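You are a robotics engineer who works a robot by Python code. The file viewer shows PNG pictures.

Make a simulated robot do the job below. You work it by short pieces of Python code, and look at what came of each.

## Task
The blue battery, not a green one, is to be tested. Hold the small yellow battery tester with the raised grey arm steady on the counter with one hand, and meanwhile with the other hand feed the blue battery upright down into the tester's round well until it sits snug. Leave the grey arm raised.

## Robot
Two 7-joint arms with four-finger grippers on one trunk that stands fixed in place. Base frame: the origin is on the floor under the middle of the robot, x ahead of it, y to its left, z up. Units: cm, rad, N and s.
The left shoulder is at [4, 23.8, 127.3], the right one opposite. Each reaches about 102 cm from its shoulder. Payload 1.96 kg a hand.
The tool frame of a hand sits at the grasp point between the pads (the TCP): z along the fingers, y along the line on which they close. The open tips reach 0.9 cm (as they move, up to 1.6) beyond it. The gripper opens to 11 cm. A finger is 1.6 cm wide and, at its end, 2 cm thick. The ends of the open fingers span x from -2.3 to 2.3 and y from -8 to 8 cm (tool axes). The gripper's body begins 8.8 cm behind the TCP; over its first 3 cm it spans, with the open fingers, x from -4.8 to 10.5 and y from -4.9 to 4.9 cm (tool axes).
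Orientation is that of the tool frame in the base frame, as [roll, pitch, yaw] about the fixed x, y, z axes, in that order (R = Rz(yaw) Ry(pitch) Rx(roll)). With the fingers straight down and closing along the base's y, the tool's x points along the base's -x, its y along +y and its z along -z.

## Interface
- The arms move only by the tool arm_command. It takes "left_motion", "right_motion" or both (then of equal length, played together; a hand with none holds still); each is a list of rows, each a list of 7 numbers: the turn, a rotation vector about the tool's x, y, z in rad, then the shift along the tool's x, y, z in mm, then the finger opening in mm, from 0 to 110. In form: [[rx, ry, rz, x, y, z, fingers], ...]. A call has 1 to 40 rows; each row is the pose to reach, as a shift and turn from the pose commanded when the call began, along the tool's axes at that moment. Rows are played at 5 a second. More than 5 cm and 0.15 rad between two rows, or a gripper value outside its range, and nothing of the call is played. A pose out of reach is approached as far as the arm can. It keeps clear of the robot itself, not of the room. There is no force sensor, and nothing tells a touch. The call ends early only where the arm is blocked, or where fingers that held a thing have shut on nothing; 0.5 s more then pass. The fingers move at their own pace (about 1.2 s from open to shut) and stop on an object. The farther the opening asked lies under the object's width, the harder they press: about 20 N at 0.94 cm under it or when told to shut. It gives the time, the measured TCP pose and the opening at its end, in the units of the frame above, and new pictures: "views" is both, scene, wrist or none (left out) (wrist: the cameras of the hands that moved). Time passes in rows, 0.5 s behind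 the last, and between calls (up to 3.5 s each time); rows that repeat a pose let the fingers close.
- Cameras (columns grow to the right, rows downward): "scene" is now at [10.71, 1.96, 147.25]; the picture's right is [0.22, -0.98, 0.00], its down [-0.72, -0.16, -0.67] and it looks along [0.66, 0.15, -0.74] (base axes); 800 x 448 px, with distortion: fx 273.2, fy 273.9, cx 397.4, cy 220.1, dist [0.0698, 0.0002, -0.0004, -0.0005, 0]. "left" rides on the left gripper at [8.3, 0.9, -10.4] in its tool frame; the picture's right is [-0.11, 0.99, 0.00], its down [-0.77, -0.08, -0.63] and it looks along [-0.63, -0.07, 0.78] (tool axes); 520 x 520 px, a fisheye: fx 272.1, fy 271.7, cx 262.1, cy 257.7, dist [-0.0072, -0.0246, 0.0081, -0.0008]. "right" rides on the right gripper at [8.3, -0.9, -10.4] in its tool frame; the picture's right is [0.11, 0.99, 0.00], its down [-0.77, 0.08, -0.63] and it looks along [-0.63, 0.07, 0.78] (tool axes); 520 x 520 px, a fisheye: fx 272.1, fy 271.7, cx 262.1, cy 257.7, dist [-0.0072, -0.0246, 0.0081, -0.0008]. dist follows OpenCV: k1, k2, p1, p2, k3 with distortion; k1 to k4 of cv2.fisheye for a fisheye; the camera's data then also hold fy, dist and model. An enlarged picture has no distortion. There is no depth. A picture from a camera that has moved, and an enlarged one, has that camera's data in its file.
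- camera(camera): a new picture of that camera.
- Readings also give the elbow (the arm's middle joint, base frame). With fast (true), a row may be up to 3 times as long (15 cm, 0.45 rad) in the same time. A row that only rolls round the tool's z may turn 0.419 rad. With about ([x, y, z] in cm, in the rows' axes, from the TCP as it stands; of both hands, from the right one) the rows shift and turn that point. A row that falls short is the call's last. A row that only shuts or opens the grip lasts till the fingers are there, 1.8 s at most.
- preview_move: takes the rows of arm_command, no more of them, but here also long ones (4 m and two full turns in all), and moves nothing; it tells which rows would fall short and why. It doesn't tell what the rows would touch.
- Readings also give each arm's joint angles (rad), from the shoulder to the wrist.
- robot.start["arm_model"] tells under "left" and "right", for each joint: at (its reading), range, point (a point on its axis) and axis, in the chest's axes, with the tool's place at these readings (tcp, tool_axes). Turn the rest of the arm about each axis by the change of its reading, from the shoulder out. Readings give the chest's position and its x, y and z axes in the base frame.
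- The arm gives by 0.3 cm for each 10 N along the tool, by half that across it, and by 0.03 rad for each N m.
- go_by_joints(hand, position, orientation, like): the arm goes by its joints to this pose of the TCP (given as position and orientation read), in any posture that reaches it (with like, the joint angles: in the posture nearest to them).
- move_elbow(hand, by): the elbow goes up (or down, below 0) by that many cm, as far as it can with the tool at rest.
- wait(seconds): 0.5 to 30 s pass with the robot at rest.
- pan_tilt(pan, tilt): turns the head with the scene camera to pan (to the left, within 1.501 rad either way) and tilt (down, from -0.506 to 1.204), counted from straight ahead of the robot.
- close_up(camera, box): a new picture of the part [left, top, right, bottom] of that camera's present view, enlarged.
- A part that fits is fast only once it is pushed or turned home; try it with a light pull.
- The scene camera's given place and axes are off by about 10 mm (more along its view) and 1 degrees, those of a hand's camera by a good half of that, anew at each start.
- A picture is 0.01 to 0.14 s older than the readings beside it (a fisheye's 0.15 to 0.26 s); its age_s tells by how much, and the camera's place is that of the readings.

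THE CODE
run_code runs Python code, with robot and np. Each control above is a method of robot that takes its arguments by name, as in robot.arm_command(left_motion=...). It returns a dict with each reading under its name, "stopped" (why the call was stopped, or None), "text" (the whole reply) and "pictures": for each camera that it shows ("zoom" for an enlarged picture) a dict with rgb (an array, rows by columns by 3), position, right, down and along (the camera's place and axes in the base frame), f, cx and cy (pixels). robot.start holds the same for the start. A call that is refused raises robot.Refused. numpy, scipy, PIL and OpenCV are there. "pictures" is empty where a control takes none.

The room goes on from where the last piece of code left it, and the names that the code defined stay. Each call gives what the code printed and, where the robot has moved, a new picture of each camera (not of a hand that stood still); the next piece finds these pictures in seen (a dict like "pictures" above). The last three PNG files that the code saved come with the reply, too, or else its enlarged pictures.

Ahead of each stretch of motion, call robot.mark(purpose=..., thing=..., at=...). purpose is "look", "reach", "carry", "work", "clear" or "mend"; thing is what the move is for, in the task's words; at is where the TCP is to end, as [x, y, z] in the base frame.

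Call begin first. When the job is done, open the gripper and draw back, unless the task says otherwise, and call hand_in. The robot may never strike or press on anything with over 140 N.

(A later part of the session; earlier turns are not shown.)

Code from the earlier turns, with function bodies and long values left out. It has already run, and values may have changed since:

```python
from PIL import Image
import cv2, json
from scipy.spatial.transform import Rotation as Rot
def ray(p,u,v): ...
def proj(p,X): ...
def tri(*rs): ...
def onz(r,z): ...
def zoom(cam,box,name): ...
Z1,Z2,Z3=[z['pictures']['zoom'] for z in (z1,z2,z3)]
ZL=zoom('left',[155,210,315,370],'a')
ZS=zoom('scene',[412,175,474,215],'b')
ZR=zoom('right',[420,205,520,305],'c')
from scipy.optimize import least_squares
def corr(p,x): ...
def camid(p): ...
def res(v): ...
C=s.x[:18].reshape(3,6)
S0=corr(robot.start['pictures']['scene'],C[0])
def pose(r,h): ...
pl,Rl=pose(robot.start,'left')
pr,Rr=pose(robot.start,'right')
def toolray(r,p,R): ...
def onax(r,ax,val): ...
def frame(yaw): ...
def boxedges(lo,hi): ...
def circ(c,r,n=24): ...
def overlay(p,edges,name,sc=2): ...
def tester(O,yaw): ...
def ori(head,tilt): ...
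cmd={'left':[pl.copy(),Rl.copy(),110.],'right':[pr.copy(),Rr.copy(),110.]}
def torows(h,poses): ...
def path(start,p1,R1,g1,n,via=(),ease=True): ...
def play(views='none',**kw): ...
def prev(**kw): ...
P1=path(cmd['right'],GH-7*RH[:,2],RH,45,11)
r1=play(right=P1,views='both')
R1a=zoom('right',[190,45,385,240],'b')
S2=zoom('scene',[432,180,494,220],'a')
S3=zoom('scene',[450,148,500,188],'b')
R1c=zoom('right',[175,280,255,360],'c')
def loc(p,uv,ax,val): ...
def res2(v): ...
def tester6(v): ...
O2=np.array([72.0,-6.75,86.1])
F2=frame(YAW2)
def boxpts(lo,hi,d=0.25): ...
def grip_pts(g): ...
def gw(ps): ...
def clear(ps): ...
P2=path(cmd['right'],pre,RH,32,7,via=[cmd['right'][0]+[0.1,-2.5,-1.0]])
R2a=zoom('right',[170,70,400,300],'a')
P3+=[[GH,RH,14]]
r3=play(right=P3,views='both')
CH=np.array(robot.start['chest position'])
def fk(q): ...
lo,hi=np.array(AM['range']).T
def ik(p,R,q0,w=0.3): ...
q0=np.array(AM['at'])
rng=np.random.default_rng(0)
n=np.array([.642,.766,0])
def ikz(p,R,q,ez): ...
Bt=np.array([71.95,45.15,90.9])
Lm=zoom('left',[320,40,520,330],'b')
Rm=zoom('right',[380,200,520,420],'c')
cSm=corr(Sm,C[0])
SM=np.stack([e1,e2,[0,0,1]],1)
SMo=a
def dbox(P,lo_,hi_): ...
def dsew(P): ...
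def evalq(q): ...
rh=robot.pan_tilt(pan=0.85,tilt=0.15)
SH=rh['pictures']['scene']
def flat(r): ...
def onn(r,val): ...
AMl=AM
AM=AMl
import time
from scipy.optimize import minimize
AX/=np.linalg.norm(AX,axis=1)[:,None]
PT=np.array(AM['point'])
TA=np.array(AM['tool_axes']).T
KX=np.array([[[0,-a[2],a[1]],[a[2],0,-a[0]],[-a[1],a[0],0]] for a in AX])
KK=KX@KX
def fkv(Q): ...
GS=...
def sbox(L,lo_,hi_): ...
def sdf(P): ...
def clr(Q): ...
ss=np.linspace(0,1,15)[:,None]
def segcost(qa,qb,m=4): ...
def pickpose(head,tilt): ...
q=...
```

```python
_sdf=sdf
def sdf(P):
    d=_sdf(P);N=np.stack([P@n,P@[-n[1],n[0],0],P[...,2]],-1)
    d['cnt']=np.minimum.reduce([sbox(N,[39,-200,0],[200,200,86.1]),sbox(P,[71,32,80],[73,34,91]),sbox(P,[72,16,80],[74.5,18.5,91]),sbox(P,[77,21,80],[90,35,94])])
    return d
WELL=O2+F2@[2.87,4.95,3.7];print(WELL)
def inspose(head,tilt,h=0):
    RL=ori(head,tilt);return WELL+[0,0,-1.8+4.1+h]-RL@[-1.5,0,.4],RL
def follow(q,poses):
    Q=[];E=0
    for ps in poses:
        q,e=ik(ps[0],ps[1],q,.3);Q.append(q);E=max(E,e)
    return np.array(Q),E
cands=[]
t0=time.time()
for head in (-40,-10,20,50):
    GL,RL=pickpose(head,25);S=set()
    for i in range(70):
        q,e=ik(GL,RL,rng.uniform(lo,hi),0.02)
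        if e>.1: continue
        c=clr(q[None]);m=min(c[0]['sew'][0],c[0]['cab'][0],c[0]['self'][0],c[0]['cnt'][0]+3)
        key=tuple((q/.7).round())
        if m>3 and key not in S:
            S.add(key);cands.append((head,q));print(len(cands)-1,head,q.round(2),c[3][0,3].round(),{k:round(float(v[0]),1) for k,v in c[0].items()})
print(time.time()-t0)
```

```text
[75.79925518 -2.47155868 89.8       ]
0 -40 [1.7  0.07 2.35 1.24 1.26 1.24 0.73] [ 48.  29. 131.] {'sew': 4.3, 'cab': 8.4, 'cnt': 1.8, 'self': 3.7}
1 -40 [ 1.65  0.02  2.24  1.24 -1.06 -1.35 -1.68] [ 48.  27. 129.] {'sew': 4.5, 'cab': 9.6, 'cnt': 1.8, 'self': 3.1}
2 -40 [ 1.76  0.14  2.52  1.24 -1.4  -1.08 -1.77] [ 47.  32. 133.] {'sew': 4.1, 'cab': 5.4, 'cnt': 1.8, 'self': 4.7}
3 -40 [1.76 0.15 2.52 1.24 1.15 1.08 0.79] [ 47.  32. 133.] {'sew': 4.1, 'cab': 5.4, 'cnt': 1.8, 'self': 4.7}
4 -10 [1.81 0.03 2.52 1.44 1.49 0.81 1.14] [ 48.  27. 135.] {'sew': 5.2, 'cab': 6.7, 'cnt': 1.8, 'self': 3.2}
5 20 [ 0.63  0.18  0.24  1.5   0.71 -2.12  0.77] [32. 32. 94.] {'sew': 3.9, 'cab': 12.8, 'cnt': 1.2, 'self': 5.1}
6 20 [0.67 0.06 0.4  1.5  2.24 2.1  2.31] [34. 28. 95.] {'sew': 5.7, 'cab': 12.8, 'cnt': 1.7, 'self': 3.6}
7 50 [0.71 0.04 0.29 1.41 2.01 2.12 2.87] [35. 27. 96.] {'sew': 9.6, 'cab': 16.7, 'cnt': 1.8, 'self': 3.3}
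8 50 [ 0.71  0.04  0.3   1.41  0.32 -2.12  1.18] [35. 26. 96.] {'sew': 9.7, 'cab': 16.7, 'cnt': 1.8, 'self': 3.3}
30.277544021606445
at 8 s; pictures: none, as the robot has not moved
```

```python
def armpts(Q):
    p,R,P=fkv(Q);G=p[:,None]+np.einsum('nij,kj->nki',R,GS)
    def seg(a,b,k): s=np.linspace(0,1,k)[None,:,None];return a[:,None]*(1-s)+b[:,None]*s
    u=P[:,2]-P[:,1];u/=np.linalg.norm(u,axis=1)[:,None];ue=P[:,1]+36*u
    X=np.concatenate([G,seg(P[:,2],ue,6),seg(ue,P[:,3],3),seg(P[:,3],P[:,4],3),seg(P[:,4],P[:,5],7),(p-R[:,:,2]*17)[:,None]],1)
    rad=np.r_[np.zeros(len(GS)),[6,6,6,5.5,5.5,5],[5,5.5,6],[6,5.5,4.5],[4.5]*5+[5,6],4.5]
    return X,rad,p,R,P
def clr(Q):
    X,rad,p,R,P=armpts(Q);return {k:(v-rad).min(1) for k,v in sdf(X).items()},p,R,P
X,rad,*_=armpts(q0[None]);im=SH['rgb'].copy()
for x,r_ in zip(X[0],rad):
    u=proj(SH,x)[0];cv2.circle(im,(int(u[0]),int(u[1])),max(1,int(273*r_/((x-SH['position'])@SH['along']))),(0,255,255),1)
for l_,h_ in [([0,0,0],[36,18,7]),([0,1,0],[34,16,28.5]),([-4,4,12],[0,14,26]),([14,2,28],[23,11,33.5])]:
    for a_,b_ in boxedges(l_,h_):
        u=proj(SH,[SMo+SM@a_,SMo+SM@b_]).astype(int);cv2.line(im,tuple(u[0].tolist()),tuple(u[1].tolist()),(255,0,255),1)
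Image.fromarray(im).save('a.png')
print({k:v.round(1) for k,v in clr(q0[None])[0].items()})
for head in (-45,-20,10,40):
    GL,RL=pickpose(head,25);q=np.array([0.74,0.9,-0.45,1.62,1.66,-1.84,0.58])
    for ez in (110,120,126,130,134):
        q,e=ikz(GL,RL,q,ez);c=clr(q[None])
        if e<.3 and c[0]['sew'][0]>1: print(head,ez,q.round(2),c[3][0,3].round(),{k:round(float(v[0]),1) for k,v in c[0].items()})
```

```text
{'sew': array([5.4]), 'cab': array([0.7]), 'cnt': array([29.2]), 'self': array([13.2])}
10 130 [ 1.73  0.84 -2.33  1.49  1.49 -0.77  1.26] [ 35.  55. 130.] {'sew': 1.9, 'cab': 6.0, 'cnt': 1.8, 'self': 13.6}
10 134 [ 1.82  0.76 -2.54  1.49  1.51 -0.63  1.27] [ 37.  53. 133.] {'sew': 3.4, 'cab': 3.0, 'cnt': 1.9, 'self': 12.9}
40 126 [ 1.58  0.8  -2.06  1.45  1.48 -1.22  1.92] [ 37.  54. 126.] {'sew': 2.1, 'cab': 10.0, 'cnt': 1.8, 'self': 13.3}
40 130 [ 1.71  0.73 -2.32  1.45  1.52 -1.05  1.93] [ 38.  52. 130.] {'sew': 5.0, 'cab': 6.0, 'cnt': 1.8, 'self': 12.6}
40 134 [ 1.81  0.65 -2.54  1.46  1.57 -0.89  1.93] [ 40.  49. 133.] {'sew': 7.2, 'cab': 2.7, 'cnt': 1.9, 'self': 11.8}
at 8 s; pictures: a.png
```

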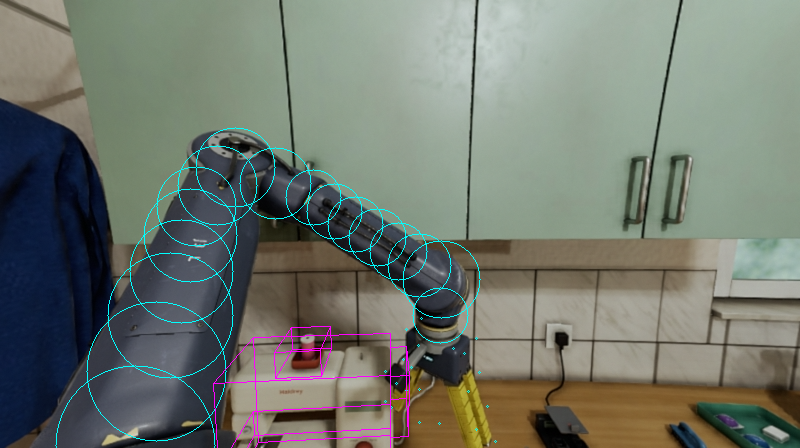

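```python
GL,RL=pickpose(45,25)
qg,e=ikz(GL,RL,np.array([1.71,0.73,-2.32,1.45,1.52,-1.05,1.93]),129.5)
PL=GL+[0,0,4]-2*RL[:,2]
qp=follow(qg,path([GL,RL,0],PL,RL,0,4))[0][-1]
print(qg.round(2),qp.round(2),{k:v.round(1) for k,v in clr(np.array([qg,qp]))[0].items()})
res_=[];t0=time.time()
for i in range(14):
    x0=np.clip((q0+qp)/2+rng.normal(0,.7,7),lo+.1,hi-.1)
    s=minimize(lambda x:segcost(q0,x)+segcost(x,qp,3.5),x0,method='L-BFGS-B',bounds=list(zip(lo+.08,hi-.08)),options={'maxiter':60})
    res_.append((s.fun,s.x))
    if time.time()-t0>80:break
res_.sort(key=lambda a:a[0])
def show(qa,qb):
    c,p,R,P=clr(qa+(qb-qa)*np.linspace(0,1,41)[:,None])
    print('  ',{k:(round(float(v.min()),1),int(v.argmin())) for k,v in c.items()});print('   tcp',p[::8].round().tolist());print('   elb',P[::8,3].round().tolist());print('   z',R[::8,:,2].round(1).tolist())
for f,x in res_[:4]:
    print(round(f),x.round(2));show(q0,x);show(x,qp)
```

```text
[ 1.69  0.72 -2.29  1.43  1.55 -1.12  2.02] [ 1.81  0.75 -2.29  1.52  1.62 -1.21  2.03] {'sew': array([5.4, 8.8]), 'cab': array([6.5, 2.8]), 'cnt': array([1.8, 2.8]), 'self': array([12.5, 12.8])}
163 [ 1.62  1.88 -1.25  2.43  2.07 -0.74  1.31]
   {'sew': (3.9, 3), 'cab': (0.7, 0), 'cnt': (29.2, 0), 'self': (13.2, 0)}
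   tcp [[40.0, 34.0, 116.0], [39.0, 40.0, 121.0], [38.0, 44.0, 124.0], [37.0, 45.0, 125.0], [38.0, 43.0, 126.0], [40.0, 39.0, 128.0]]
   elb [[19.0, 55.0, 156.0], [7.0, 58.0, 155.0], [-3.0, 61.0, 150.0], [-8.0, 64.0, 143.0], [-9.0, 65.0, 134.0], [-7.0, 67.0, 128.0]]
   z [[0.0, 0.0, -1.0], [0.2, -0.1, -1.0], [0.4, -0.1, -0.9], [0.6, -0.3, -0.8], [0.7, -0.4, -0.6], [0.8, -0.5, -0.4]]
   {'sew': (3.0, 13), 'cab': (2.6, 6), 'cnt': (2.8, 40), 'self': (12.8, 40)}
   tcp [[40.0, 39.0, 128.0], [48.0, 40.0, 121.0], [55.0, 39.0, 113.0], [61.0, 39.0, 104.0], [65.0, 40.0, 98.0], [70.0, 43.0, 96.0]]
   elb [[-7.0, 67.0, 128.0], [3.0, 68.0, 128.0], [13.0, 67.0, 128.0], [23.0, 64.0, 129.0], [31.0, 59.0, 131.0], [38.0, 52.0, 133.0]]
   z [[0.8, -0.5, -0.4], [0.7, -0.5, -0.5], [0.5, -0.4, -0.7], [0.4, -0.3, -0.9], [0.3, -0.0, -0.9], [0.3, 0.3, -0.9]]
163 [ 1.62  1.88 -1.25  2.43  2.07 -0.75  1.3 ]
   {'sew': (3.9, 3), 'cab': (0.7, 0), 'cnt': (29.2, 0), 'self': (13.2, 0)}
   tcp [[40.0, 34.0, 116.0], [39.0, 40.0, 121.0], [38.0, 44.0, 124.0], [37.0, 45.0, 125.0], [38.0, 43.0, 126.0], [40.0, 39.0, 128.0]]
   elb [[19.0, 55.0, 156.0], [7.0, 58.0, 155.0], [-3.0, 61.0, 150.0], [-8.0, 64.0, 143.0], [-9.0, 65.0, 134.0], [-7.0, 67.0, 128.0]]
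   z [[0.0, 0.0, -1.0], [0.2, -0.1, -1.0], [0.4, -0.2, -0.9], [0.6, -0.3, -0.8], [0.7, -0.4, -0.6], [0.8, -0.5, -0.4]]
   {'sew': (3.0, 21), 'cab': (2.7, 6), 'cnt': (2.8, 40), 'self': (12.8, 40)}
   tcp [[40.0, 39.0, 128.0], [48.0, 40.0, 121.0], [55.0, 39.0, 113.0], [61.0, 39.0, 104.0], [65.0, 40.0, 98.0], [70.0, 43.0, 96.0]]
   elb [[-7.0, 67.0, 128.0], [3.0, 68.0, 128.0], [13.0, 67.0, 128.0], [23.0, 64.0, 129.0], [31.0, 59.0, 131.0], [38.0, 52.0, 133.0]]
   z [[0.8, -0.5, -0.4], [0.7, -0.5, -0.5], [0.5, -0.5, -0.7], [0.4, -0.3, -0.9], [0.3, -0.0, -0.9], [0.3, 0.3, -0.9]]
163 [ 1.62  1.88 -1.25  2.43  2.06 -0.74  1.32]
   {'sew': (3.9, 3), 'cab': (0.7, 0), 'cnt': (29.2, 0), 'self': (13.2, 0)}
   tcp [[40.0, 34.0, 116.0], [40.0, 40.0, 121.0], [38.0, 44.0, 124.0], [37.0, 45.0, 125.0], [38.0, 43.0, 126.0], [40.0, 40.0, 128.0]]
   elb [[19.0, 55.0, 156.0], [7.0, 58.0, 155.0], [-3.0, 61.0, 150.0], [-8.0, 64.0, 143.0], [-9.0, 65.0, 134.0], [-7.0, 67.0, 128.0]]
   z [[0.0, 0.0, -1.0], [0.2, -0.1, -1.0], [0.4, -0.1, -0.9], [0.6, -0.3, -0.8], [0.7, -0.4, -0.6], [0.8, -0.5, -0.4]]
   {'sew': (3.0, 13), 'cab': (2.7, 6), 'cnt': (2.8, 40), 'self': (12.8, 40)}
   tcp [[40.0, 40.0, 128.0], [48.0, 40.0, 121.0], [56.0, 39.0, 113.0], [61.0, 39.0, 104.0], [65.0, 40.0, 98.0], [70.0, 43.0, 96.0]]
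   elb [[-7.0, 67.0, 128.0], [3.0, 68.0, 128.0], [13.0, 67.0, 128.0], [23.0, 64.0, 129.0], [31.0, 59.0, 131.0], [38.0, 52.0, 133.0]]
   z [[0.8, -0.5, -0.4], [0.7, -0.5, -0.5], [0.6, -0.4, -0.7], [0.4, -0.3, -0.9], [0.3, -0.0, -0.9], [0.3, 0.3, -0.9]]
163 [ 1.62  1.88 -1.25  2.43  2.13 -0.76  1.22]
   {'sew': (3.9, 3), 'cab': (0.7, 0), 'cnt': (29.2, 0), 'self': (13.2, 0)}
   tcp [[40.0, 34.0, 116.0], [39.0, 40.0, 121.0], [38.0, 44.0, 123.0], [37.0, 44.0, 125.0], [38.0, 43.0, 126.0], [39.0, 39.0, 128.0]]
   elb [[19.0, 55.0, 156.0], [7.0, 58.0, 155.0], [-3.0, 61.0, 150.0], [-8.0, 64.0, 143.0], [-9.0, 65.0, 134.0], [-7.0, 67.0, 128.0]]
   z [[0.0, 0.0, -1.0], [0.2, -0.1, -1.0], [0.4, -0.2, -0.9], [0.6, -0.3, -0.8], [0.7, -0.4, -0.6], [0.7, -0.5, -0.4]]
   {'sew': (3.0, 21), 'cab': (2.7, 6), 'cnt': (2.8, 40), 'self': (12.8, 40)}
   tcp [[39.0, 39.0, 128.0], [48.0, 39.0, 121.0], [55.0, 39.0, 113.0], [61.0, 39.0, 104.0], [65.0, 40.0, 98.0], [70.0, 43.0, 96.0]]
   elb [[-7.0, 67.0, 128.0], [3.0, 68.0, 128.0], [13.0, 67.0, 128.0], [23.0, 64.0, 129.0], [31.0, 59.0, 131.0], [38.0, 52.0, 133.0]]
   z [[0.7, -0.5, -0.4], [0.6, -0.5, -0.5], [0.5, -0.5, -0.7], [0.4, -0.3, -0.9], [0.3, -0.0, -0.9], [0.3, 0.3, -0.9]]
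at 8 s; pictures: none, as the robot has not moved
```

```python
best=[];xm=res_[0][1]
for pos,hd,tl in [((62,35,101),30,30),((60,33,102),10,35),((62,33,103),-10,45),((58,31,100),30,30),((63,36,102),0,40)]:
    q2=follow(qp,path([PL,RL,0],np.array(pos,float),ori(hd,tl),0,12))[0][-1]
    s=minimize(lambda x:segcost(q0,x,5.5)+segcost(x,q2,5.5),xm,method='L-BFGS-B',bounds=list(zip(lo+.06,hi-.06)),options={'maxiter':120})
    best.append((pos,hd,tl,s.x,q2));print(pos,hd,tl,round(s.fun),s.x.round(2),q2.round(2));show(q0,s.x);show(s.x,q2)
pi_,Ri_=inspose(-80,25,4)
car=path([GL,RL,0],pi_,Ri_,0,26,via=[GL+[0,0,12],GL+[-3,-8,12],pi_+[-3,12,5]])
Q,E=follow(qg,car+path(car[-1],*inspose(-80,25,0),0,4));c=clr(Q)
print(E,{k:v.round(1) for k,v in c[0].items()});print(Q[::3].round(2),c[3][::3,3].round())
```

```text
(62, 35, 101) 30 30 783 [ 1.22  2.   -0.78  2.45  2.7  -0.96  1.23] [ 1.96  0.8  -2.32  1.99  1.44 -1.34  2.24]
   {'sew': (4.9, 3), 'cab': (0.7, 0), 'cnt': (29.2, 0), 'self': (13.2, 0)}
   tcp [[40.0, 34.0, 116.0], [38.0, 37.0, 121.0], [36.0, 39.0, 124.0], [34.0, 38.0, 126.0], [32.0, 37.0, 128.0], [31.0, 35.0, 130.0]]
   elb [[19.0, 55.0, 156.0], [9.0, 57.0, 156.0], [1.0, 60.0, 153.0], [-6.0, 62.0, 148.0], [-10.0, 63.0, 142.0], [-10.0, 65.0, 135.0]]
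   z [[0.0, 0.0, -1.0], [0.1, -0.1, -1.0], [0.3, -0.2, -0.9], [0.4, -0.4, -0.8], [0.5, -0.5, -0.7], [0.5, -0.7, -0.5]]
   {'sew': (2.8, 23), 'cab': (-1.6, 40), 'cnt': (11.1, 40), 'self': (13.3, 40)}
   tcp [[31.0, 35.0, 130.0], [38.0, 35.0, 123.0], [44.0, 33.0, 114.0], [50.0, 31.0, 107.0], [55.0, 32.0, 101.0], [62.0, 35.0, 101.0]]
   elb [[-10.0, 65.0, 135.0], [-1.0, 68.0, 130.0], [9.0, 68.0, 128.0], [20.0, 65.0, 128.0], [28.0, 60.0, 132.0], [35.0, 54.0, 138.0]]
   z [[0.5, -0.7, -0.5], [0.4, -0.7, -0.6], [0.3, -0.6, -0.7], [0.3, -0.4, -0.9], [0.3, -0.1, -1.0], [0.4, 0.2, -0.9]]
(60, 33, 102) 10 35 450 [ 1.63  2.29 -1.13  2.45  2.8  -0.38  0.22] [ 1.95  0.92 -2.28  2.14  1.2  -1.25  2.  ]
   {'sew': (5.1, 2), 'cab': (0.7, 0), 'cnt': (29.2, 0), 'self': (13.2, 0)}
   tcp [[40.0, 34.0, 116.0], [39.0, 37.0, 123.0], [37.0, 39.0, 129.0], [34.0, 41.0, 134.0], [32.0, 43.0, 138.0], [30.0, 45.0, 142.0]]
   elb [[19.0, 55.0, 156.0], [7.0, 56.0, 158.0], [-5.0, 57.0, 156.0], [-15.0, 58.0, 149.0], [-21.0, 58.0, 139.0], [-23.0, 59.0, 127.0]]
   z [[0.0, 0.0, -1.0], [0.2, -0.1, -1.0], [0.5, -0.3, -0.9], [0.7, -0.4, -0.6], [0.9, -0.4, -0.3], [0.9, -0.4, 0.1]]
   {'sew': (4.2, 27), 'cab': (0.0, 40), 'cnt': (13.4, 37), 'self': (13.7, 0)}
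   tcp [[30.0, 45.0, 142.0], [38.0, 42.0, 132.0], [44.0, 37.0, 122.0], [49.0, 34.0, 112.0], [54.0, 33.0, 105.0], [60.0, 33.0, 102.0]]
   elb [[-23.0, 59.0, 127.0], [-12.0, 65.0, 126.0], [-0.0, 68.0, 127.0], [12.0, 67.0, 128.0], [23.0, 64.0, 132.0], [32.0, 57.0, 136.0]]
   z [[0.9, -0.4, 0.1], [0.8, -0.6, -0.1], [0.6, -0.6, -0.4], [0.5, -0.5, -0.7], [0.4, -0.2, -0.9], [0.6, 0.1, -0.8]]
(62, 33, 103) -10 45 344 [ 1.63  1.7  -0.83  2.45  2.38 -1.7   1.43] [ 1.9   1.06 -2.24  2.13  0.88 -0.92  1.61]
   {'sew': (4.3, 2), 'cab': (0.7, 0), 'cnt': (29.2, 0), 'self': (13.2, 0)}
   tcp [[40.0, 34.0, 116.0], [38.0, 40.0, 122.0], [35.0, 44.0, 125.0], [34.0, 45.0, 126.0], [34.0, 43.0, 127.0], [35.0, 41.0, 130.0]]
   elb [[19.0, 55.0, 156.0], [7.0, 59.0, 154.0], [-2.0, 62.0, 148.0], [-5.0, 65.0, 140.0], [-4.0, 67.0, 133.0], [1.0, 68.0, 129.0]]
   z [[0.0, 0.0, -1.0], [0.2, -0.0, -1.0], [0.3, -0.1, -0.9], [0.4, -0.1, -0.9], [0.5, -0.2, -0.8], [0.6, -0.2, -0.8]]
   {'sew': (4.7, 40), 'cab': (2.8, 15), 'cnt': (14.0, 40), 'self': (15.3, 40)}
   tcp [[35.0, 41.0, 130.0], [43.0, 40.0, 126.0], [50.0, 38.0, 121.0], [56.0, 36.0, 115.0], [60.0, 34.0, 109.0], [62.0, 33.0, 103.0]]
   elb [[1.0, 68.0, 129.0], [7.0, 68.0, 129.0], [13.0, 67.0, 129.0], [18.0, 66.0, 130.0], [23.0, 64.0, 131.0], [27.0, 61.0, 133.0]]
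   z [[0.6, -0.2, -0.8], [0.6, -0.2, -0.7], [0.7, -0.2, -0.7], [0.7, -0.2, -0.7], [0.7, -0.1, -0.7], [0.7, -0.1, -0.7]]
(58, 31, 100) 30 30 706 [ 1.42  2.37 -0.99  2.45  2.8  -0.75  1.12] [ 1.96  0.75 -2.34  2.13  1.42 -1.41  2.45]
   {'sew': (5.0, 2), 'cab': (0.7, 0), 'cnt': (29.2, 0), 'self': (13.0, 40)}
   tcp [[40.0, 34.0, 116.0], [38.0, 37.0, 122.0], [35.0, 40.0, 127.0], [32.0, 42.0, 130.0], [29.0, 43.0, 133.0], [27.0, 43.0, 135.0]]
   elb [[19.0, 55.0, 156.0], [8.0, 55.0, 159.0], [-3.0, 56.0, 157.0], [-13.0, 56.0, 152.0], [-21.0, 56.0, 144.0], [-25.0, 57.0, 134.0]]
   z [[0.0, 0.0, -1.0], [0.1, -0.1, -1.0], [0.3, -0.2, -0.9], [0.5, -0.3, -0.8], [0.7, -0.4, -0.6], [0.8, -0.5, -0.3]]
   {'sew': (3.5, 26), 'cab': (-2.1, 40), 'cnt': (11.1, 36), 'self': (12.8, 40)}
   tcp [[27.0, 43.0, 135.0], [34.0, 42.0, 125.0], [41.0, 37.0, 115.0], [46.0, 33.0, 107.0], [51.0, 31.0, 101.0], [58.0, 31.0, 100.0]]
   elb [[-25.0, 57.0, 134.0], [-13.0, 65.0, 129.0], [1.0, 68.0, 127.0], [15.0, 67.0, 128.0], [27.0, 61.0, 132.0], [36.0, 52.0, 138.0]]
   z [[0.8, -0.5, -0.3], [0.6, -0.6, -0.5], [0.4, -0.6, -0.7], [0.3, -0.4, -0.9], [0.3, -0.1, -1.0], [0.4, 0.2, -0.9]]
(63, 36, 102) 0 40 433 [ 1.42  1.89 -0.88  2.45  2.43 -1.01  1.16] [ 1.91  1.02 -2.26  2.07  1.04 -1.02  1.69]
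   {'sew': (4.5, 3), 'cab': (0.7, 0), 'cnt': (29.2, 0), 'self': (13.2, 0)}
   tcp [[40.0, 34.0, 116.0], [39.0, 38.0, 121.0], [37.0, 41.0, 125.0], [35.0, 41.0, 126.0], [35.0, 39.0, 128.0], [34.0, 36.0, 131.0]]
   elb [[19.0, 55.0, 156.0], [8.0, 58.0, 155.0], [-1.0, 61.0, 151.0], [-7.0, 63.0, 145.0], [-8.0, 65.0, 137.0], [-7.0, 67.0, 131.0]]
   z [[0.0, 0.0, -1.0], [0.2, -0.1, -1.0], [0.3, -0.2, -0.9], [0.5, -0.3, -0.8], [0.6, -0.5, -0.7], [0.6, -0.6, -0.5]]
   {'sew': (3.6, 27), 'cab': (2.2, 40), 'cnt': (12.8, 40), 'self': (15.1, 40)}
   tcp [[34.0, 36.0, 131.0], [42.0, 37.0, 125.0], [49.0, 36.0, 118.0], [54.0, 35.0, 111.0], [59.0, 35.0, 106.0], [63.0, 36.0, 102.0]]
   elb [[-7.0, 67.0, 131.0], [1.0, 68.0, 129.0], [8.0, 68.0, 128.0], [16.0, 66.0, 129.0], [23.0, 64.0, 131.0], [28.0, 60.0, 134.0]]
   z [[0.6, -0.6, -0.5], [0.6, -0.5, -0.6], [0.6, -0.5, -0.7], [0.6, -0.3, -0.7], [0.6, -0.2, -0.8], [0.6, -0.0, -0.8]]
0.0014541343652949837 {'sew': array([ 5.5,  5.7,  6. ,  6.4,  6.7,  7.2,  7.6,  7.8,  8. ,  8.1,  8.3,
        8.5,  8.9,  9.4,  9.9, 10.3, 10.2,  9.5,  9.2,  9.3,  9.8, 10.6,
       11.3, 12.1, 12.8, 13.4, 13.3, 13.2, 13.1, 13.1]), 'cab': array([ 6.1,  5.7,  5.1,  4.6,  4.1,  3.6,  3.2,  2.9,  2.6,  2.5,  2.4,
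        2.5,  2.6,  3. ,  3.5,  4.1,  5. ,  6.1,  7.3,  8.7, 10.1, 11.4,
       12.7, 13.8, 14.7, 15.4, 15.8, 16.7, 17.5, 18. ]), 'cnt': array([2.5, 2.9, 2.9, 2.3, 2.3, 2.5, 3.3, 4.5, 5.7, 6.8, 7.7, 8.2, 7. ,
       6.5, 5.6, 4.8, 4.1, 3.7, 5.3, 7.9, 9.6, 9.3, 9. , 8.6, 8.2, 7.9,
       7.2, 5.9, 4.7, 3.9]), 'self': array([12.6, 12.8, 12.9, 13.1, 13.3, 13.5, 13.6, 13.7, 13.8, 13.7, 13.7,
       13.5, 13.2, 12.9, 12.5, 12. , 11.4, 10.8, 10.1,  9.5,  8.9,  8.3,
        7.8,  7.3,  6.9,  6.6,  6.6,  6.5,  6.4,  6.4])}
[[ 1.71  0.73 -2.28  1.45  1.55 -1.11  1.98]
 [ 1.76  0.78 -2.27  1.51  1.54 -1.09  1.82]
 [ 1.81  0.84 -2.23  1.59  1.55 -1.06  1.56]
 [ 1.83  0.85 -2.18  1.65  1.6  -1.01  1.23]
 [ 1.8   0.8  -2.11  1.66  1.69 -0.95  0.89]
 [ 1.73  0.67 -2.01  1.59  1.82 -0.94  0.53]
 [ 1.64  0.5  -1.9   1.42  1.98 -0.99  0.17]
 [ 1.55  0.35 -1.8   1.21  2.11 -1.09 -0.13]
 [ 1.49  0.24 -1.74  1.04  2.2  -1.19 -0.34]
 [ 1.45  0.21 -1.73  0.98  2.2  -1.19 -0.41]] [[ 39.  51. 130.]
 [ 37.  53. 131.]
 [ 35.  55. 133.]
 [ 35.  55. 134.]
 [ 36.  53. 133.]
 [ 40.  49. 132.]
 [ 44.  42. 129.]
 [ 47.  36. 126.]
 [ 48.  31. 123.]
 [ 48.  30. 122.]]
at 8 s; pictures: none, as the robot has not moved
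```

```python
pos2,hd2,tl2,qm,q2=best[2]
Q,E=follow(q2,path([np.array(pos2,float),ori(hd2,tl2),0],PL,RL,0,12));print({k:v.round(1) for k,v in clr(Q)[0].items()})
def goj(q):
    p,R,_=fk(q);R=Rot.from_matrix(R)
    r=robot.go_by_joints(hand='left',position=p.tolist(),orientation=R.as_euler('xyz').tolist(),like=[float(x) for x in q])
    cmd['left']=[p,R.as_matrix(),cmd['left'][2]]
    print(r['text']);print('want',p.round(2),q.round(3));return r
robot.mark(purpose='reach',thing='blue battery',at=GL.round(1).tolist())
r4=goj(qm)
```

```text
{'sew': array([4.8, 4.8, 4.9, 5.2, 5.7, 6.5, 7. , 7.6, 8.2, 8.4, 8.6, 8.8]), 'cab': array([2.9, 2.8, 2.7, 2.5, 2.3, 2.2, 2.1, 2.1, 2.3, 2.5, 2.7, 2.9]), 'cnt': array([13.6, 13. , 12.1, 11.2,  9.7,  7.8,  6.1,  4.9,  4. ,  3.7,  3. ,
        2.8]), 'self': array([15.3, 15.2, 15. , 14.8, 14.5, 14.3, 14. , 13.6, 13.4, 13.1, 12.9,
       12.8])}
time_s: 13.7
left_position: [34.8, 40.74, 129.84]
left_orientation: [-2.805, 0.648, -2.97]
left_finger_gap: 11.01
left_joint angles: [1.517, 1.709, -0.733, 2.454, 2.381, -1.679, 1.419]
left_elbow: [0.41, 68.26, 130.32]
right_position: [79.82, -6.69, 90.32]
right_orientation: [3.141, 0.384, -1.772]
right_finger_gap: 2.34
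right_joint angles: [1.157, 0.101, -0.815, 0.682, 1.613, -1.712, -0.473]
right_elbow: [45.33, -25.84, 111.75]
chest position: [-0.04, -0.09, 127.37]
chest axes: [[1.0, 0.0, 0.0], [0.0, 1.0, 0.0], [0.0, 0.0, 1.0]]
head pan, tilt: [0.852, 0.152]
want [ 34.83  40.81 129.86] [ 1.628  1.697 -0.834  2.453  2.384 -1.703  1.433]
at 14 s; pictures: scene, left
```

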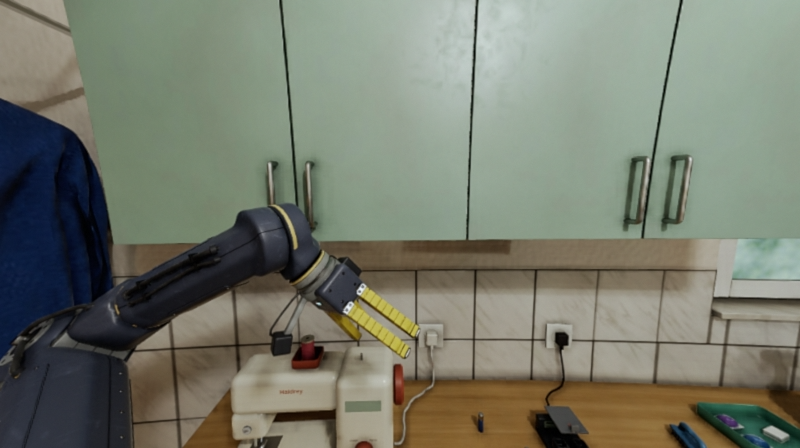

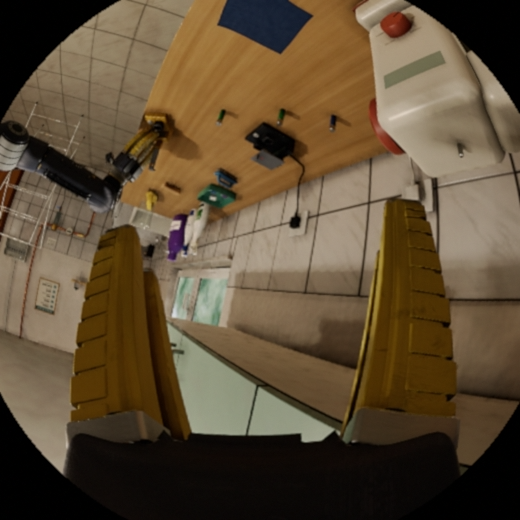

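```python
L1=seen['left']
print('cab edge',tri(ray(L1,260,386),ray(SH,467,239.5)),tri(ray(L1,260,386),ray(SH,467,239.5))[0]@n)
print('wheel',tri(ray(L1,384,130),ray(seen['scene'],399,385)))
qa=np.array(r4['left_joint angles']);show(qa,q2)
for dz in (-3,-1.5,1.5):
    qq,_=ikz(np.array(pos2),ori(hd2,tl2),q2,fk(q2)[2][3][2]+dz);print(dz,qq.round(2));show(qa,qq)
    Q,E=follow(qq,path([np.array(pos2,float),ori(hd2,tl2),0],PL,RL,0,12)+path([PL,RL,0],GL,RL,0,3));print({k:v.min().round(1) for k,v in clr(Q)[0].items()})
L1z=zoom('left',[270,85,350,165],'a')
```

```text
cab edge (array([ 56.16,  40.25, 141.94]), [0.18, 0.18]) 66.88622
wheel (array([ 46.35,  49.82, 109.52]), [0.64, 0.64])
   {'sew': (4.7, 29), 'cab': (2.8, 14), 'cnt': (14.0, 40), 'self': (15.3, 40)}
   tcp [[35.0, 41.0, 130.0], [43.0, 40.0, 126.0], [50.0, 38.0, 121.0], [56.0, 36.0, 115.0], [60.0, 34.0, 109.0], [62.0, 33.0, 103.0]]
   elb [[0.0, 68.0, 130.0], [6.0, 68.0, 129.0], [12.0, 67.0, 129.0], [18.0, 66.0, 130.0], [23.0, 64.0, 131.0], [27.0, 61.0, 133.0]]
   z [[0.6, -0.2, -0.8], [0.6, -0.2, -0.7], [0.6, -0.2, -0.7], [0.7, -0.2, -0.7], [0.7, -0.1, -0.7], [0.7, -0.1, -0.7]]
-3 [ 1.76  1.1  -2.06  2.13  0.95 -0.99  1.53]
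   {'sew': (2.9, 40), 'cab': (2.5, 15), 'cnt': (14.0, 40), 'self': (15.6, 40)}
   tcp [[35.0, 41.0, 130.0], [43.0, 40.0, 126.0], [50.0, 39.0, 121.0], [55.0, 37.0, 116.0], [60.0, 35.0, 109.0], [62.0, 33.0, 103.0]]
   elb [[0.0, 68.0, 130.0], [6.0, 68.0, 129.0], [12.0, 67.0, 129.0], [17.0, 66.0, 129.0], [22.0, 64.0, 129.0], [26.0, 62.0, 130.0]]
   z [[0.6, -0.2, -0.8], [0.6, -0.2, -0.7], [0.6, -0.2, -0.7], [0.7, -0.2, -0.7], [0.7, -0.1, -0.7], [0.7, -0.1, -0.7]]
{'sew': np.float64(2.9), 'cab': np.float64(5.3), 'cnt': np.float64(1.8), 'self': np.float64(13.0)}
-1.5 [ 1.83  1.08 -2.15  2.13  0.92 -0.95  1.57]
   {'sew': (3.9, 36), 'cab': (2.7, 15), 'cnt': (14.0, 40), 'self': (15.5, 40)}
   tcp [[35.0, 41.0, 130.0], [43.0, 40.0, 126.0], [50.0, 38.0, 121.0], [56.0, 36.0, 115.0], [60.0, 34.0, 109.0], [62.0, 33.0, 103.0]]
   elb [[0.0, 68.0, 130.0], [6.0, 68.0, 129.0], [12.0, 67.0, 129.0], [17.0, 66.0, 129.0], [22.0, 64.0, 130.0], [27.0, 62.0, 132.0]]
   z [[0.6, -0.2, -0.8], [0.6, -0.2, -0.7], [0.6, -0.2, -0.7], [0.7, -0.2, -0.7], [0.7, -0.1, -0.7], [0.7, -0.1, -0.7]]
{'sew': np.float64(4.2), 'cab': np.float64(3.7), 'cnt': np.float64(1.8), 'self': np.float64(12.8)}
1.5 [ 1.96  1.03 -2.33  2.13  0.85 -0.88  1.66]
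   {'sew': (5.1, 40), 'cab': (1.5, 40), 'cnt': (14.0, 40), 'self': (15.2, 40)}
   tcp [[35.0, 41.0, 130.0], [43.0, 40.0, 126.0], [51.0, 38.0, 121.0], [56.0, 35.0, 115.0], [60.0, 33.0, 109.0], [62.0, 33.0, 103.0]]
   elb [[0.0, 68.0, 130.0], [7.0, 68.0, 129.0], [13.0, 67.0, 129.0], [19.0, 66.0, 130.0], [24.0, 63.0, 132.0], [28.0, 61.0, 135.0]]
   z [[0.6, -0.2, -0.8], [0.6, -0.2, -0.7], [0.6, -0.2, -0.7], [0.7, -0.2, -0.7], [0.7, -0.2, -0.7], [0.7, -0.1, -0.7]]
{'sew': np.float64(5.2), 'cab': np.float64(0.5), 'cnt': np.float64(1.8), 'self': np.float64(12.2)}
at 14 s; pictures: a.png
```

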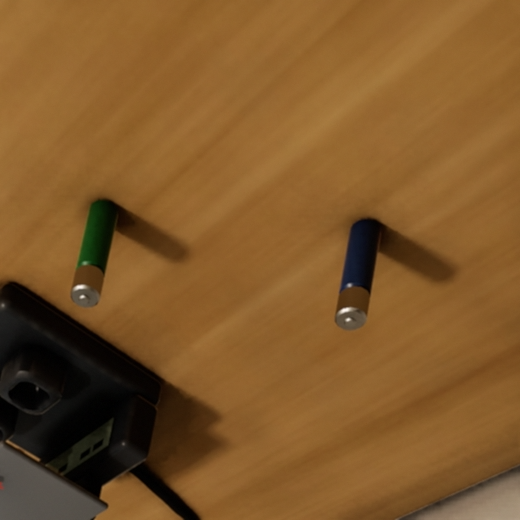

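```python
robot.mark(purpose='reach',thing='blue battery',at=GL.round(1).tolist())
r5=goj(q2)
rh=robot.pan_tilt(pan=0.222,tilt=0.833);print(rh['head pan, tilt'],{a:b for a,b in rh['pictures']['scene'].items() if a!='rgb'})
Lf=robot.camera(camera='left')['pictures']['left']
u=proj(Lf,Bt-[0,0,2.5])[0];print(u)
L2z=zoom('left',[int(u[0]-50),int(u[1]-50),int(u[0]+50),int(u[1]+50)],'a')
u=proj(Lf,[71.85,32.8,88.4])[0]
L2g=zoom('left',[int(u[0]-50),int(u[1]-50),int(u[0]+50),int(u[1]+50)],'b')
```

```text
time_s: 17.0
left_position: [62.04, 32.98, 103.05]
left_orientation: [-3.137, 0.788, 2.97]
left_finger_gap: 11.01
left_joint angles: [1.841, 1.079, -2.168, 2.136, 0.908, -0.951, 1.587]
left_elbow: [26.76, 61.68, 131.64]
right_position: [79.83, -6.68, 90.32]
right_orientation: [3.141, 0.384, -1.772]
right_finger_gap: 2.34
right_joint angles: [1.157, 0.101, -0.815, 0.681, 1.613, -1.712, -0.473]
right_elbow: [45.66, -26.09, 111.43]
chest position: [-0.04, -0.09, 127.37]
chest axes: [[1.0, 0.0, 0.0], [0.0, 1.0, 0.0], [0.0, 0.0, 1.0]]
head pan, tilt: [0.852, 0.152]
want [ 62.  33. 103.] [ 1.895  1.06  -2.244  2.132  0.884 -0.918  1.612]
[0.222, 0.831] {'position': array([ 10.72,   1.96, 147.26]), 'right': array([ 0.2194, -0.9756,  0.    ]), 'down': array([-0.7206, -0.162 , -0.6742]), 'along': array([ 0.6578,  0.1479, -0.7386]), 'f': 273.2, 'cx': 397.4, 'cy': 220.1, 'fy': 273.9, 'dist': array([ 0.0698,  0.0002, -0.0004, -0.0005,  0.    ]), 'model': 'radial', 'age_s': 0.033}
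[393.87016961 108.50028598]
at 18 s; pictures: scene, left, a.png, b.png
```

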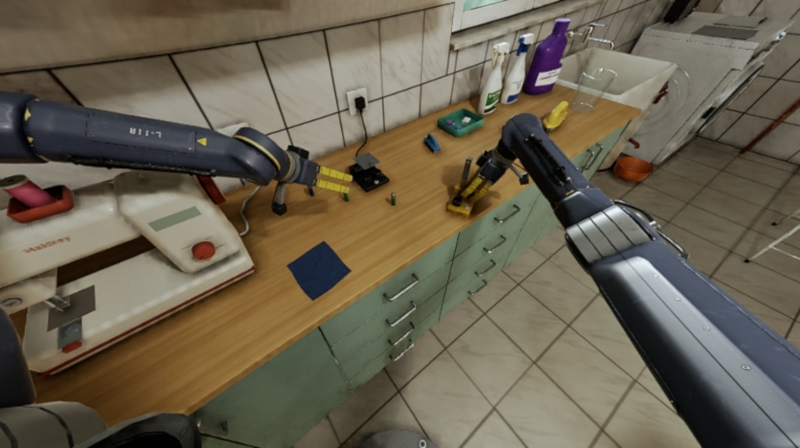

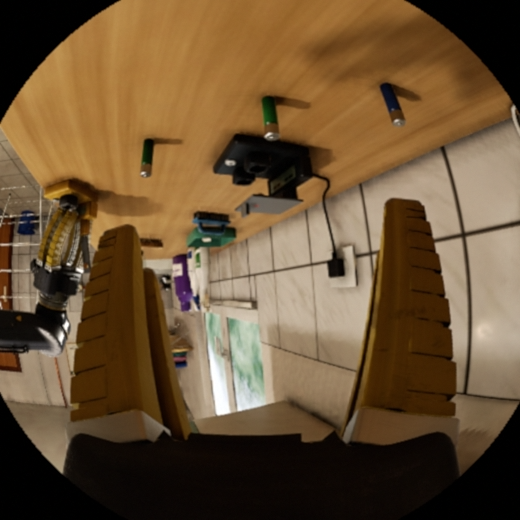

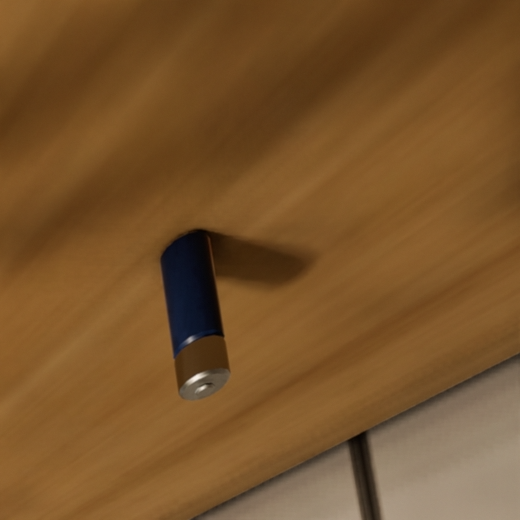

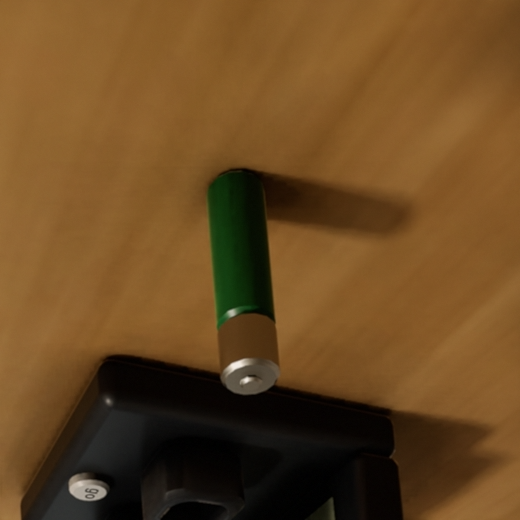

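```python
print(tri(ray(L2z,204,386),ray(L1z,350.5,319),ray(ZL,469,281.5),ray(ZR,402.5,339),ray(corr(Z2,C[0]),154.5,203)))
P4=path(cmd['left'],PL,RL,36,10)
Q,E=follow(np.array(r5['left_joint angles']),P4+path(P4[-1],GL,RL,36,3));c=clr(Q)[0];print(E,{k:v.min().round(1) for k,v in c.items()})
assert c['sew'].min()>3 and c['cab'].min()>2
robot.mark(purpose='reach',thing='blue battery',at=GL.round(1).tolist())
r6=play(left=P4,views='both')
L3z=zoom('left',[170,100,350,280],'a')
S6=zoom('scene',[275,150,345,210],'b')
```

```text
(array([72.09, 45.15, 90.32]), [0.14, 0.33, 0.22, 0.09, 0.06])
0.000794155913770646 {'sew': np.float64(4.4), 'cab': np.float64(3.4), 'cnt': np.float64(1.8), 'self': np.float64(12.7)}
left at [70.26 43.38 95.52] err [-0.01 -0.09 -0.02] [-0.001 -0.001  0.001] gap 3.79 elbow [37.15, 53.15, 131.2] [1.745, 0.782, -2.175, 1.522, 1.604, -1.292, 2.037]
stopped None t 20.8
at 21 s; pictures: scene, left, a.png, b.png
```

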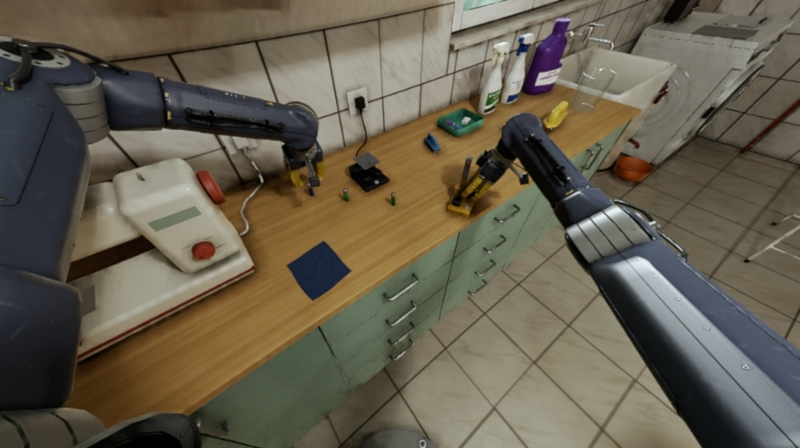

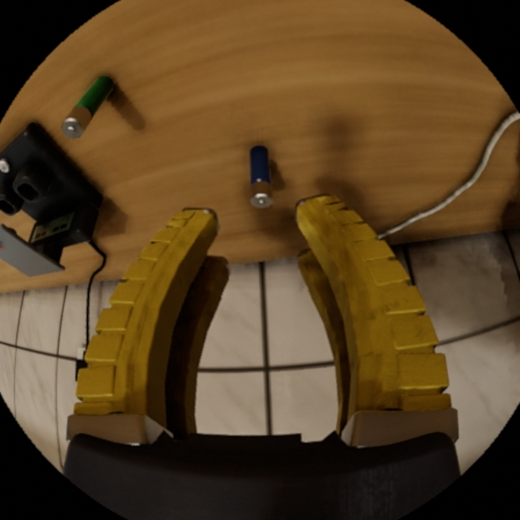

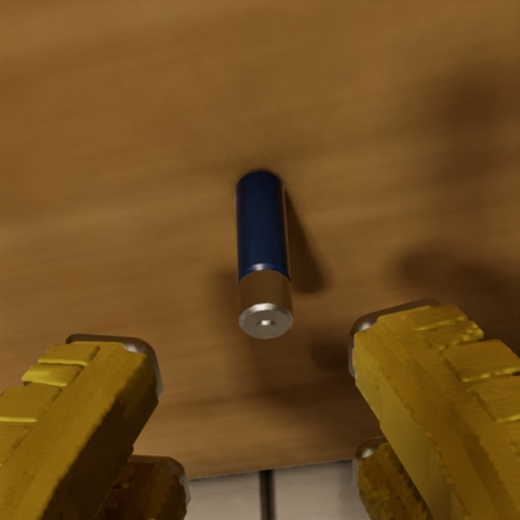

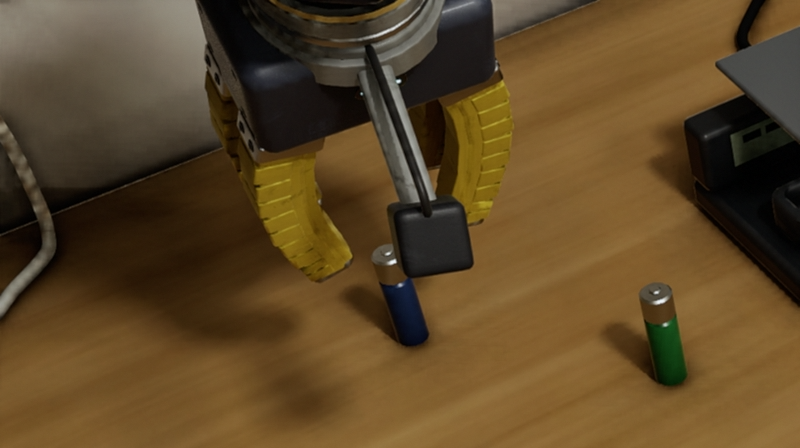

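```python
L3g=zoom('left',[0,70,130,200],'a')
L3f=zoom('left',[190,170,330,310],'b')
p6,R6=pose(r6,'left')
```

```text
at 21 s; pictures: a.png, b.png
```

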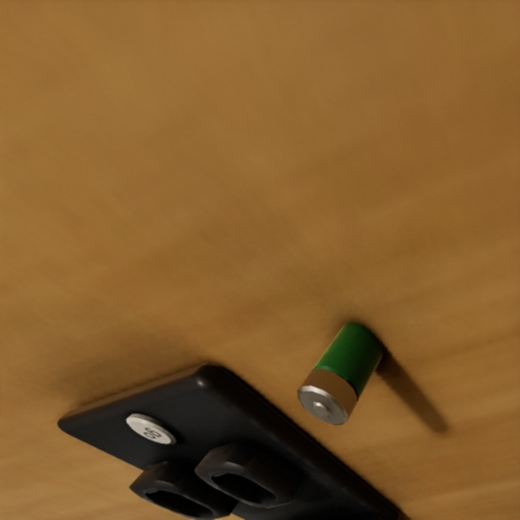

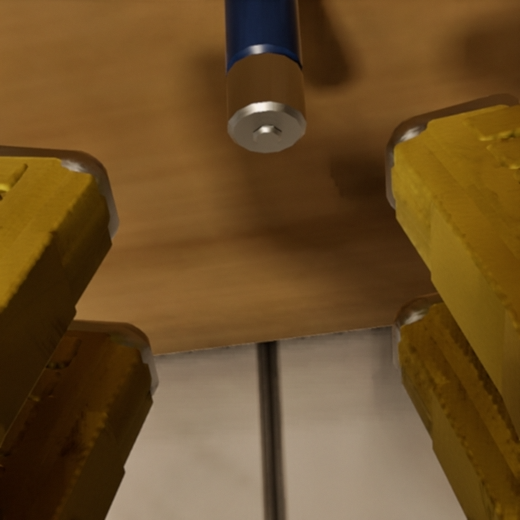

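```python
def cc(p,x):
    B=np.stack([p['right'],p['down'],p['along']],1);return corr(p,np.r_[B@x[:3],B@x[3:]])
OB={'blue':[(0,Z2,154.5,203),(1,ZL,469,281.5),(2,ZR,402.5,339),(1,L1z,350.5,319),(1,L2z,204,386),(1,L3f,266.5,134),(0,S6,386,252)],
'g1':[(0,Z2,367.5,234),(1,ZL,284.5,267.5),(2,ZR,283.5,299),(1,L1z,85,296),(1,L2g,250,381),(1,L3g,321,408),(0,S6,656,292)],
'g2':[(0,Z2,657,257.5),(1,ZL,48,264),(2,ZR,93.5,258.5),(1,Lf,145.5,174.5)],
'go':[(0,Z2,556,185.5),(1,ZL,180,315.5),(2,ZR,67,336.5),(1,L2g,88.5,491),(1,L3g,149,431)],
'test0':[(0,ZS,416,303),(2,Z3,228,182)],
'test':[(0,S2,445,292),(2,R1a,323,237),(2,R2a,347,336)],
'con':[(0,S3,321,172),(2,R1c,313,223)],
'well':[(0,S2,344,209),(2,R1a,311,365)]}
def bundle():
    ks=list(OB);X0=np.array([tri(*[ray(*a[1:]) for a in OB[k]])[0] for k in ks])
    poses=[]
    def pid(p):
        for i,q in enumerate(poses):
            if np.linalg.norm(q-p['position'])<.3: return i
        poses.append(p['position']);return len(poses)-1
    L=[(j,c,p,u,w,pid(p)) for j,k in enumerate(ks) for c,p,u,w in OB[k]];m=len(poses)
    def res(v):
        c=v[:18].reshape(3,6);nz=v[18:18+6*m].reshape(-1,6);X=v[18+6*m:].reshape(-1,3);r=[]
        for j,ci,p,u,w,i in L: r+=list((proj(cc(p,c[ci]+nz[i]),X[j])[0]-[u,w])/p['f']/0.0015)
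        s=np.array([[.7]*3+[.012]*3,[.35]*3+[.007]*3,[.35]*3+[.007]*3])
        return np.r_[r,(c/s).ravel(),(nz/([.06]*3+[.0015]*3)).ravel()]
    s=least_squares(res,np.r_[np.zeros(18+6*m),X0.ravel()]);sd=np.sqrt(np.diag(np.linalg.inv(s.jac.T@s.jac)))
    CC=s.x[:18].reshape(3,6);print(CC.round(3),round(s.cost,1));XX=dict(zip(ks,s.x[18+6*m:].reshape(-1,3)))
    for k,d in zip(ks,sd[18+6*m:].reshape(-1,3)):print(k,XX[k].round(2),d.round(2))
    return CC,XX
CC,XX=bundle()
for pp in (L3f,cc(L3f,CC[1])):
    for nme,a,x in [('near+ inner',(391,145),2.1),('near+ inner far',(388,200),1.0),('far+ inner',(396,322),-1.0),('far+ inner far',(394,365),-2.1),('near- inner',(105,175),2.1),('near- inner far',(117,230),1.0),('far- inner',(149,345),-1.0),('far- far',(157,388),-2.1)]:
        r=toolray(ray(pp,*a),p6,R6);print(nme,onax(r,0,x),onax(r,2,.7))
    print('dia',np.linalg.norm(onz(ray(pp,228,128),XX['blue'][2]-.2)-onz(ray(pp,306,124),XX['blue'][2]-.2)))
print('blue in tool',R6.T@(XX['blue']-p6))
Lc=cc(L3z,CC[1]);B_=XX['blue']
overlay(Lc,circ(B_-[0,0,.15],.71)+circ([B_[0],B_[1],B_[2]-5.05],.71),'a')
```

```text
[[ 7.300e-02 -1.280e-01 -1.406e+00  7.000e-03 -1.000e-03  7.000e-03]
 [ 2.730e-01 -1.500e-01  1.620e-01  1.000e-03 -4.000e-03  5.000e-03]
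 [-2.970e-01 -1.770e-01 -1.520e-01  4.000e-03  9.000e-03  3.000e-03]] 18.2
blue [71.54 45.13 90.64] [0.16 0.12 0.21]
g1 [71.56 32.76 90.68] [0.13 0.12 0.18]
g2 [72.96 17.28 90.5 ] [0.12 0.14 0.17]
go [81.07 25.27 87.57] [0.14 0.13 0.19]
test0 [75.    1.04 88.02] [0.19 0.2  0.27]
test [74.6  -6.03 88.08] [0.18 0.17 0.25]
con [81.12 -3.96 99.33] [0.2  0.2  0.23]
well [75.41 -2.97 89.71] [0.17 0.19 0.25]
near+ inner [2.1  1.98 0.61] [2.05 1.99 0.7 ]
near+ inner far [1.   1.96 1.05] [1.21 1.93 0.7 ]
far+ inner [-1.    2.    0.77] [-0.94  1.99  0.7 ]
far+ inner far [-2.1   1.97  1.04] [-1.8   1.94  0.7 ]
near- inner [ 2.1  -1.79  0.54] [ 2.01 -1.83  0.7 ]
near- inner far [ 1.   -1.9   0.91] [ 1.13 -1.85  0.7 ]
far- inner [-1.   -1.8   0.72] [-0.98 -1.79  0.7 ]
far- far [-2.1  -1.89  0.94] [-1.88 -1.83  0.7 ]
dia 1.4534441853748663
near+ inner [2.1  2.22 0.8 ] [2.16 2.21 0.7 ]
near+ inner far [1.   2.19 1.24] [1.34 2.14 0.7 ]
far+ inner [-1.    2.21  0.98] [-0.77  2.19  0.7 ]
far+ inner far [-2.1   2.17  1.24] [-1.62  2.13  0.7 ]
near- inner [ 2.1  -1.56  0.78] [ 2.14 -1.53  0.7 ]
near- inner far [ 1.   -1.68  1.15] [ 1.28 -1.56  0.7 ]
far- inner [-1.   -1.59  0.96] [-0.79 -1.52  0.7 ]
far- far [-2.1  -1.69  1.18] [-1.67 -1.56  0.7 ]
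dia 1.426359001093347
blue in tool [0.12333344 0.33704976 5.32772115]
at 21 s; pictures: a.png
```

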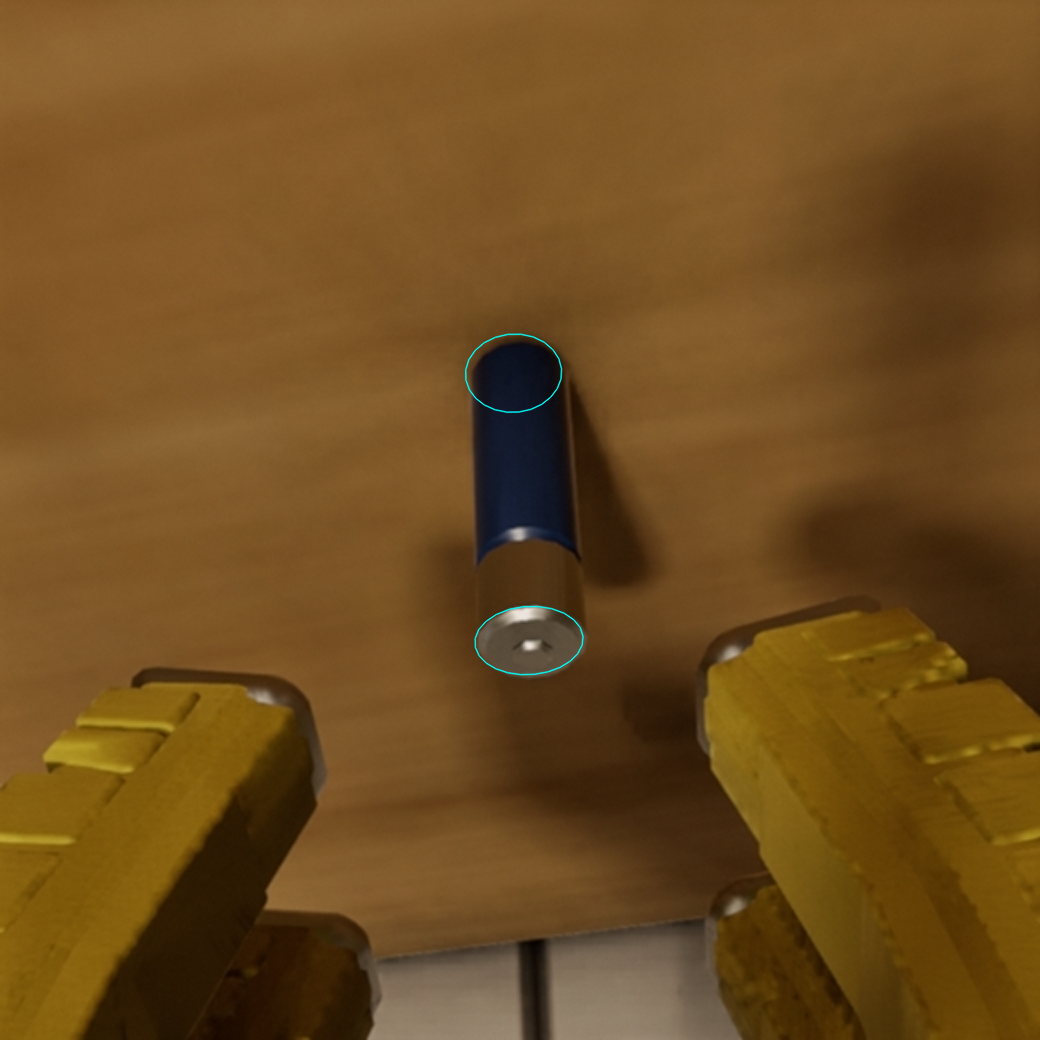

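```python
GL=cmd['left'][0]+RL@[1.82,0.03,5.58]
robot.mark(purpose='reach',thing='blue battery',at=GL.round(1).tolist())
r7=play(left=path(cmd['left'],GL,RL,24,5),views='both')
L4=zoom('left',[195,175,325,305],'a')
S7=zoom('scene',[280,160,340,210],'b')
Rf=robot.camera(camera='right')['pictures']['right'];u=proj(Rf,GL)[0];print(u)
R4=zoom('right',[int(u[0]-35),int(u[1]-30),int(u[0]+35),int(u[1]+40)],'c')
```

```text
left at [70.83 43.91 89.55] err [ 0.08 -0.08 -0.16] [-0.001  0.005  0.002] gap 2.6 elbow [37.83, 52.62, 126.49] [1.604, 0.766, -2.11, 1.436, 1.518, -1.241, 2.016]
stopped None t 22.2
[325.29604139 363.72225036]
at 22 s; pictures: scene, left, a.png, b.png, c.png
```

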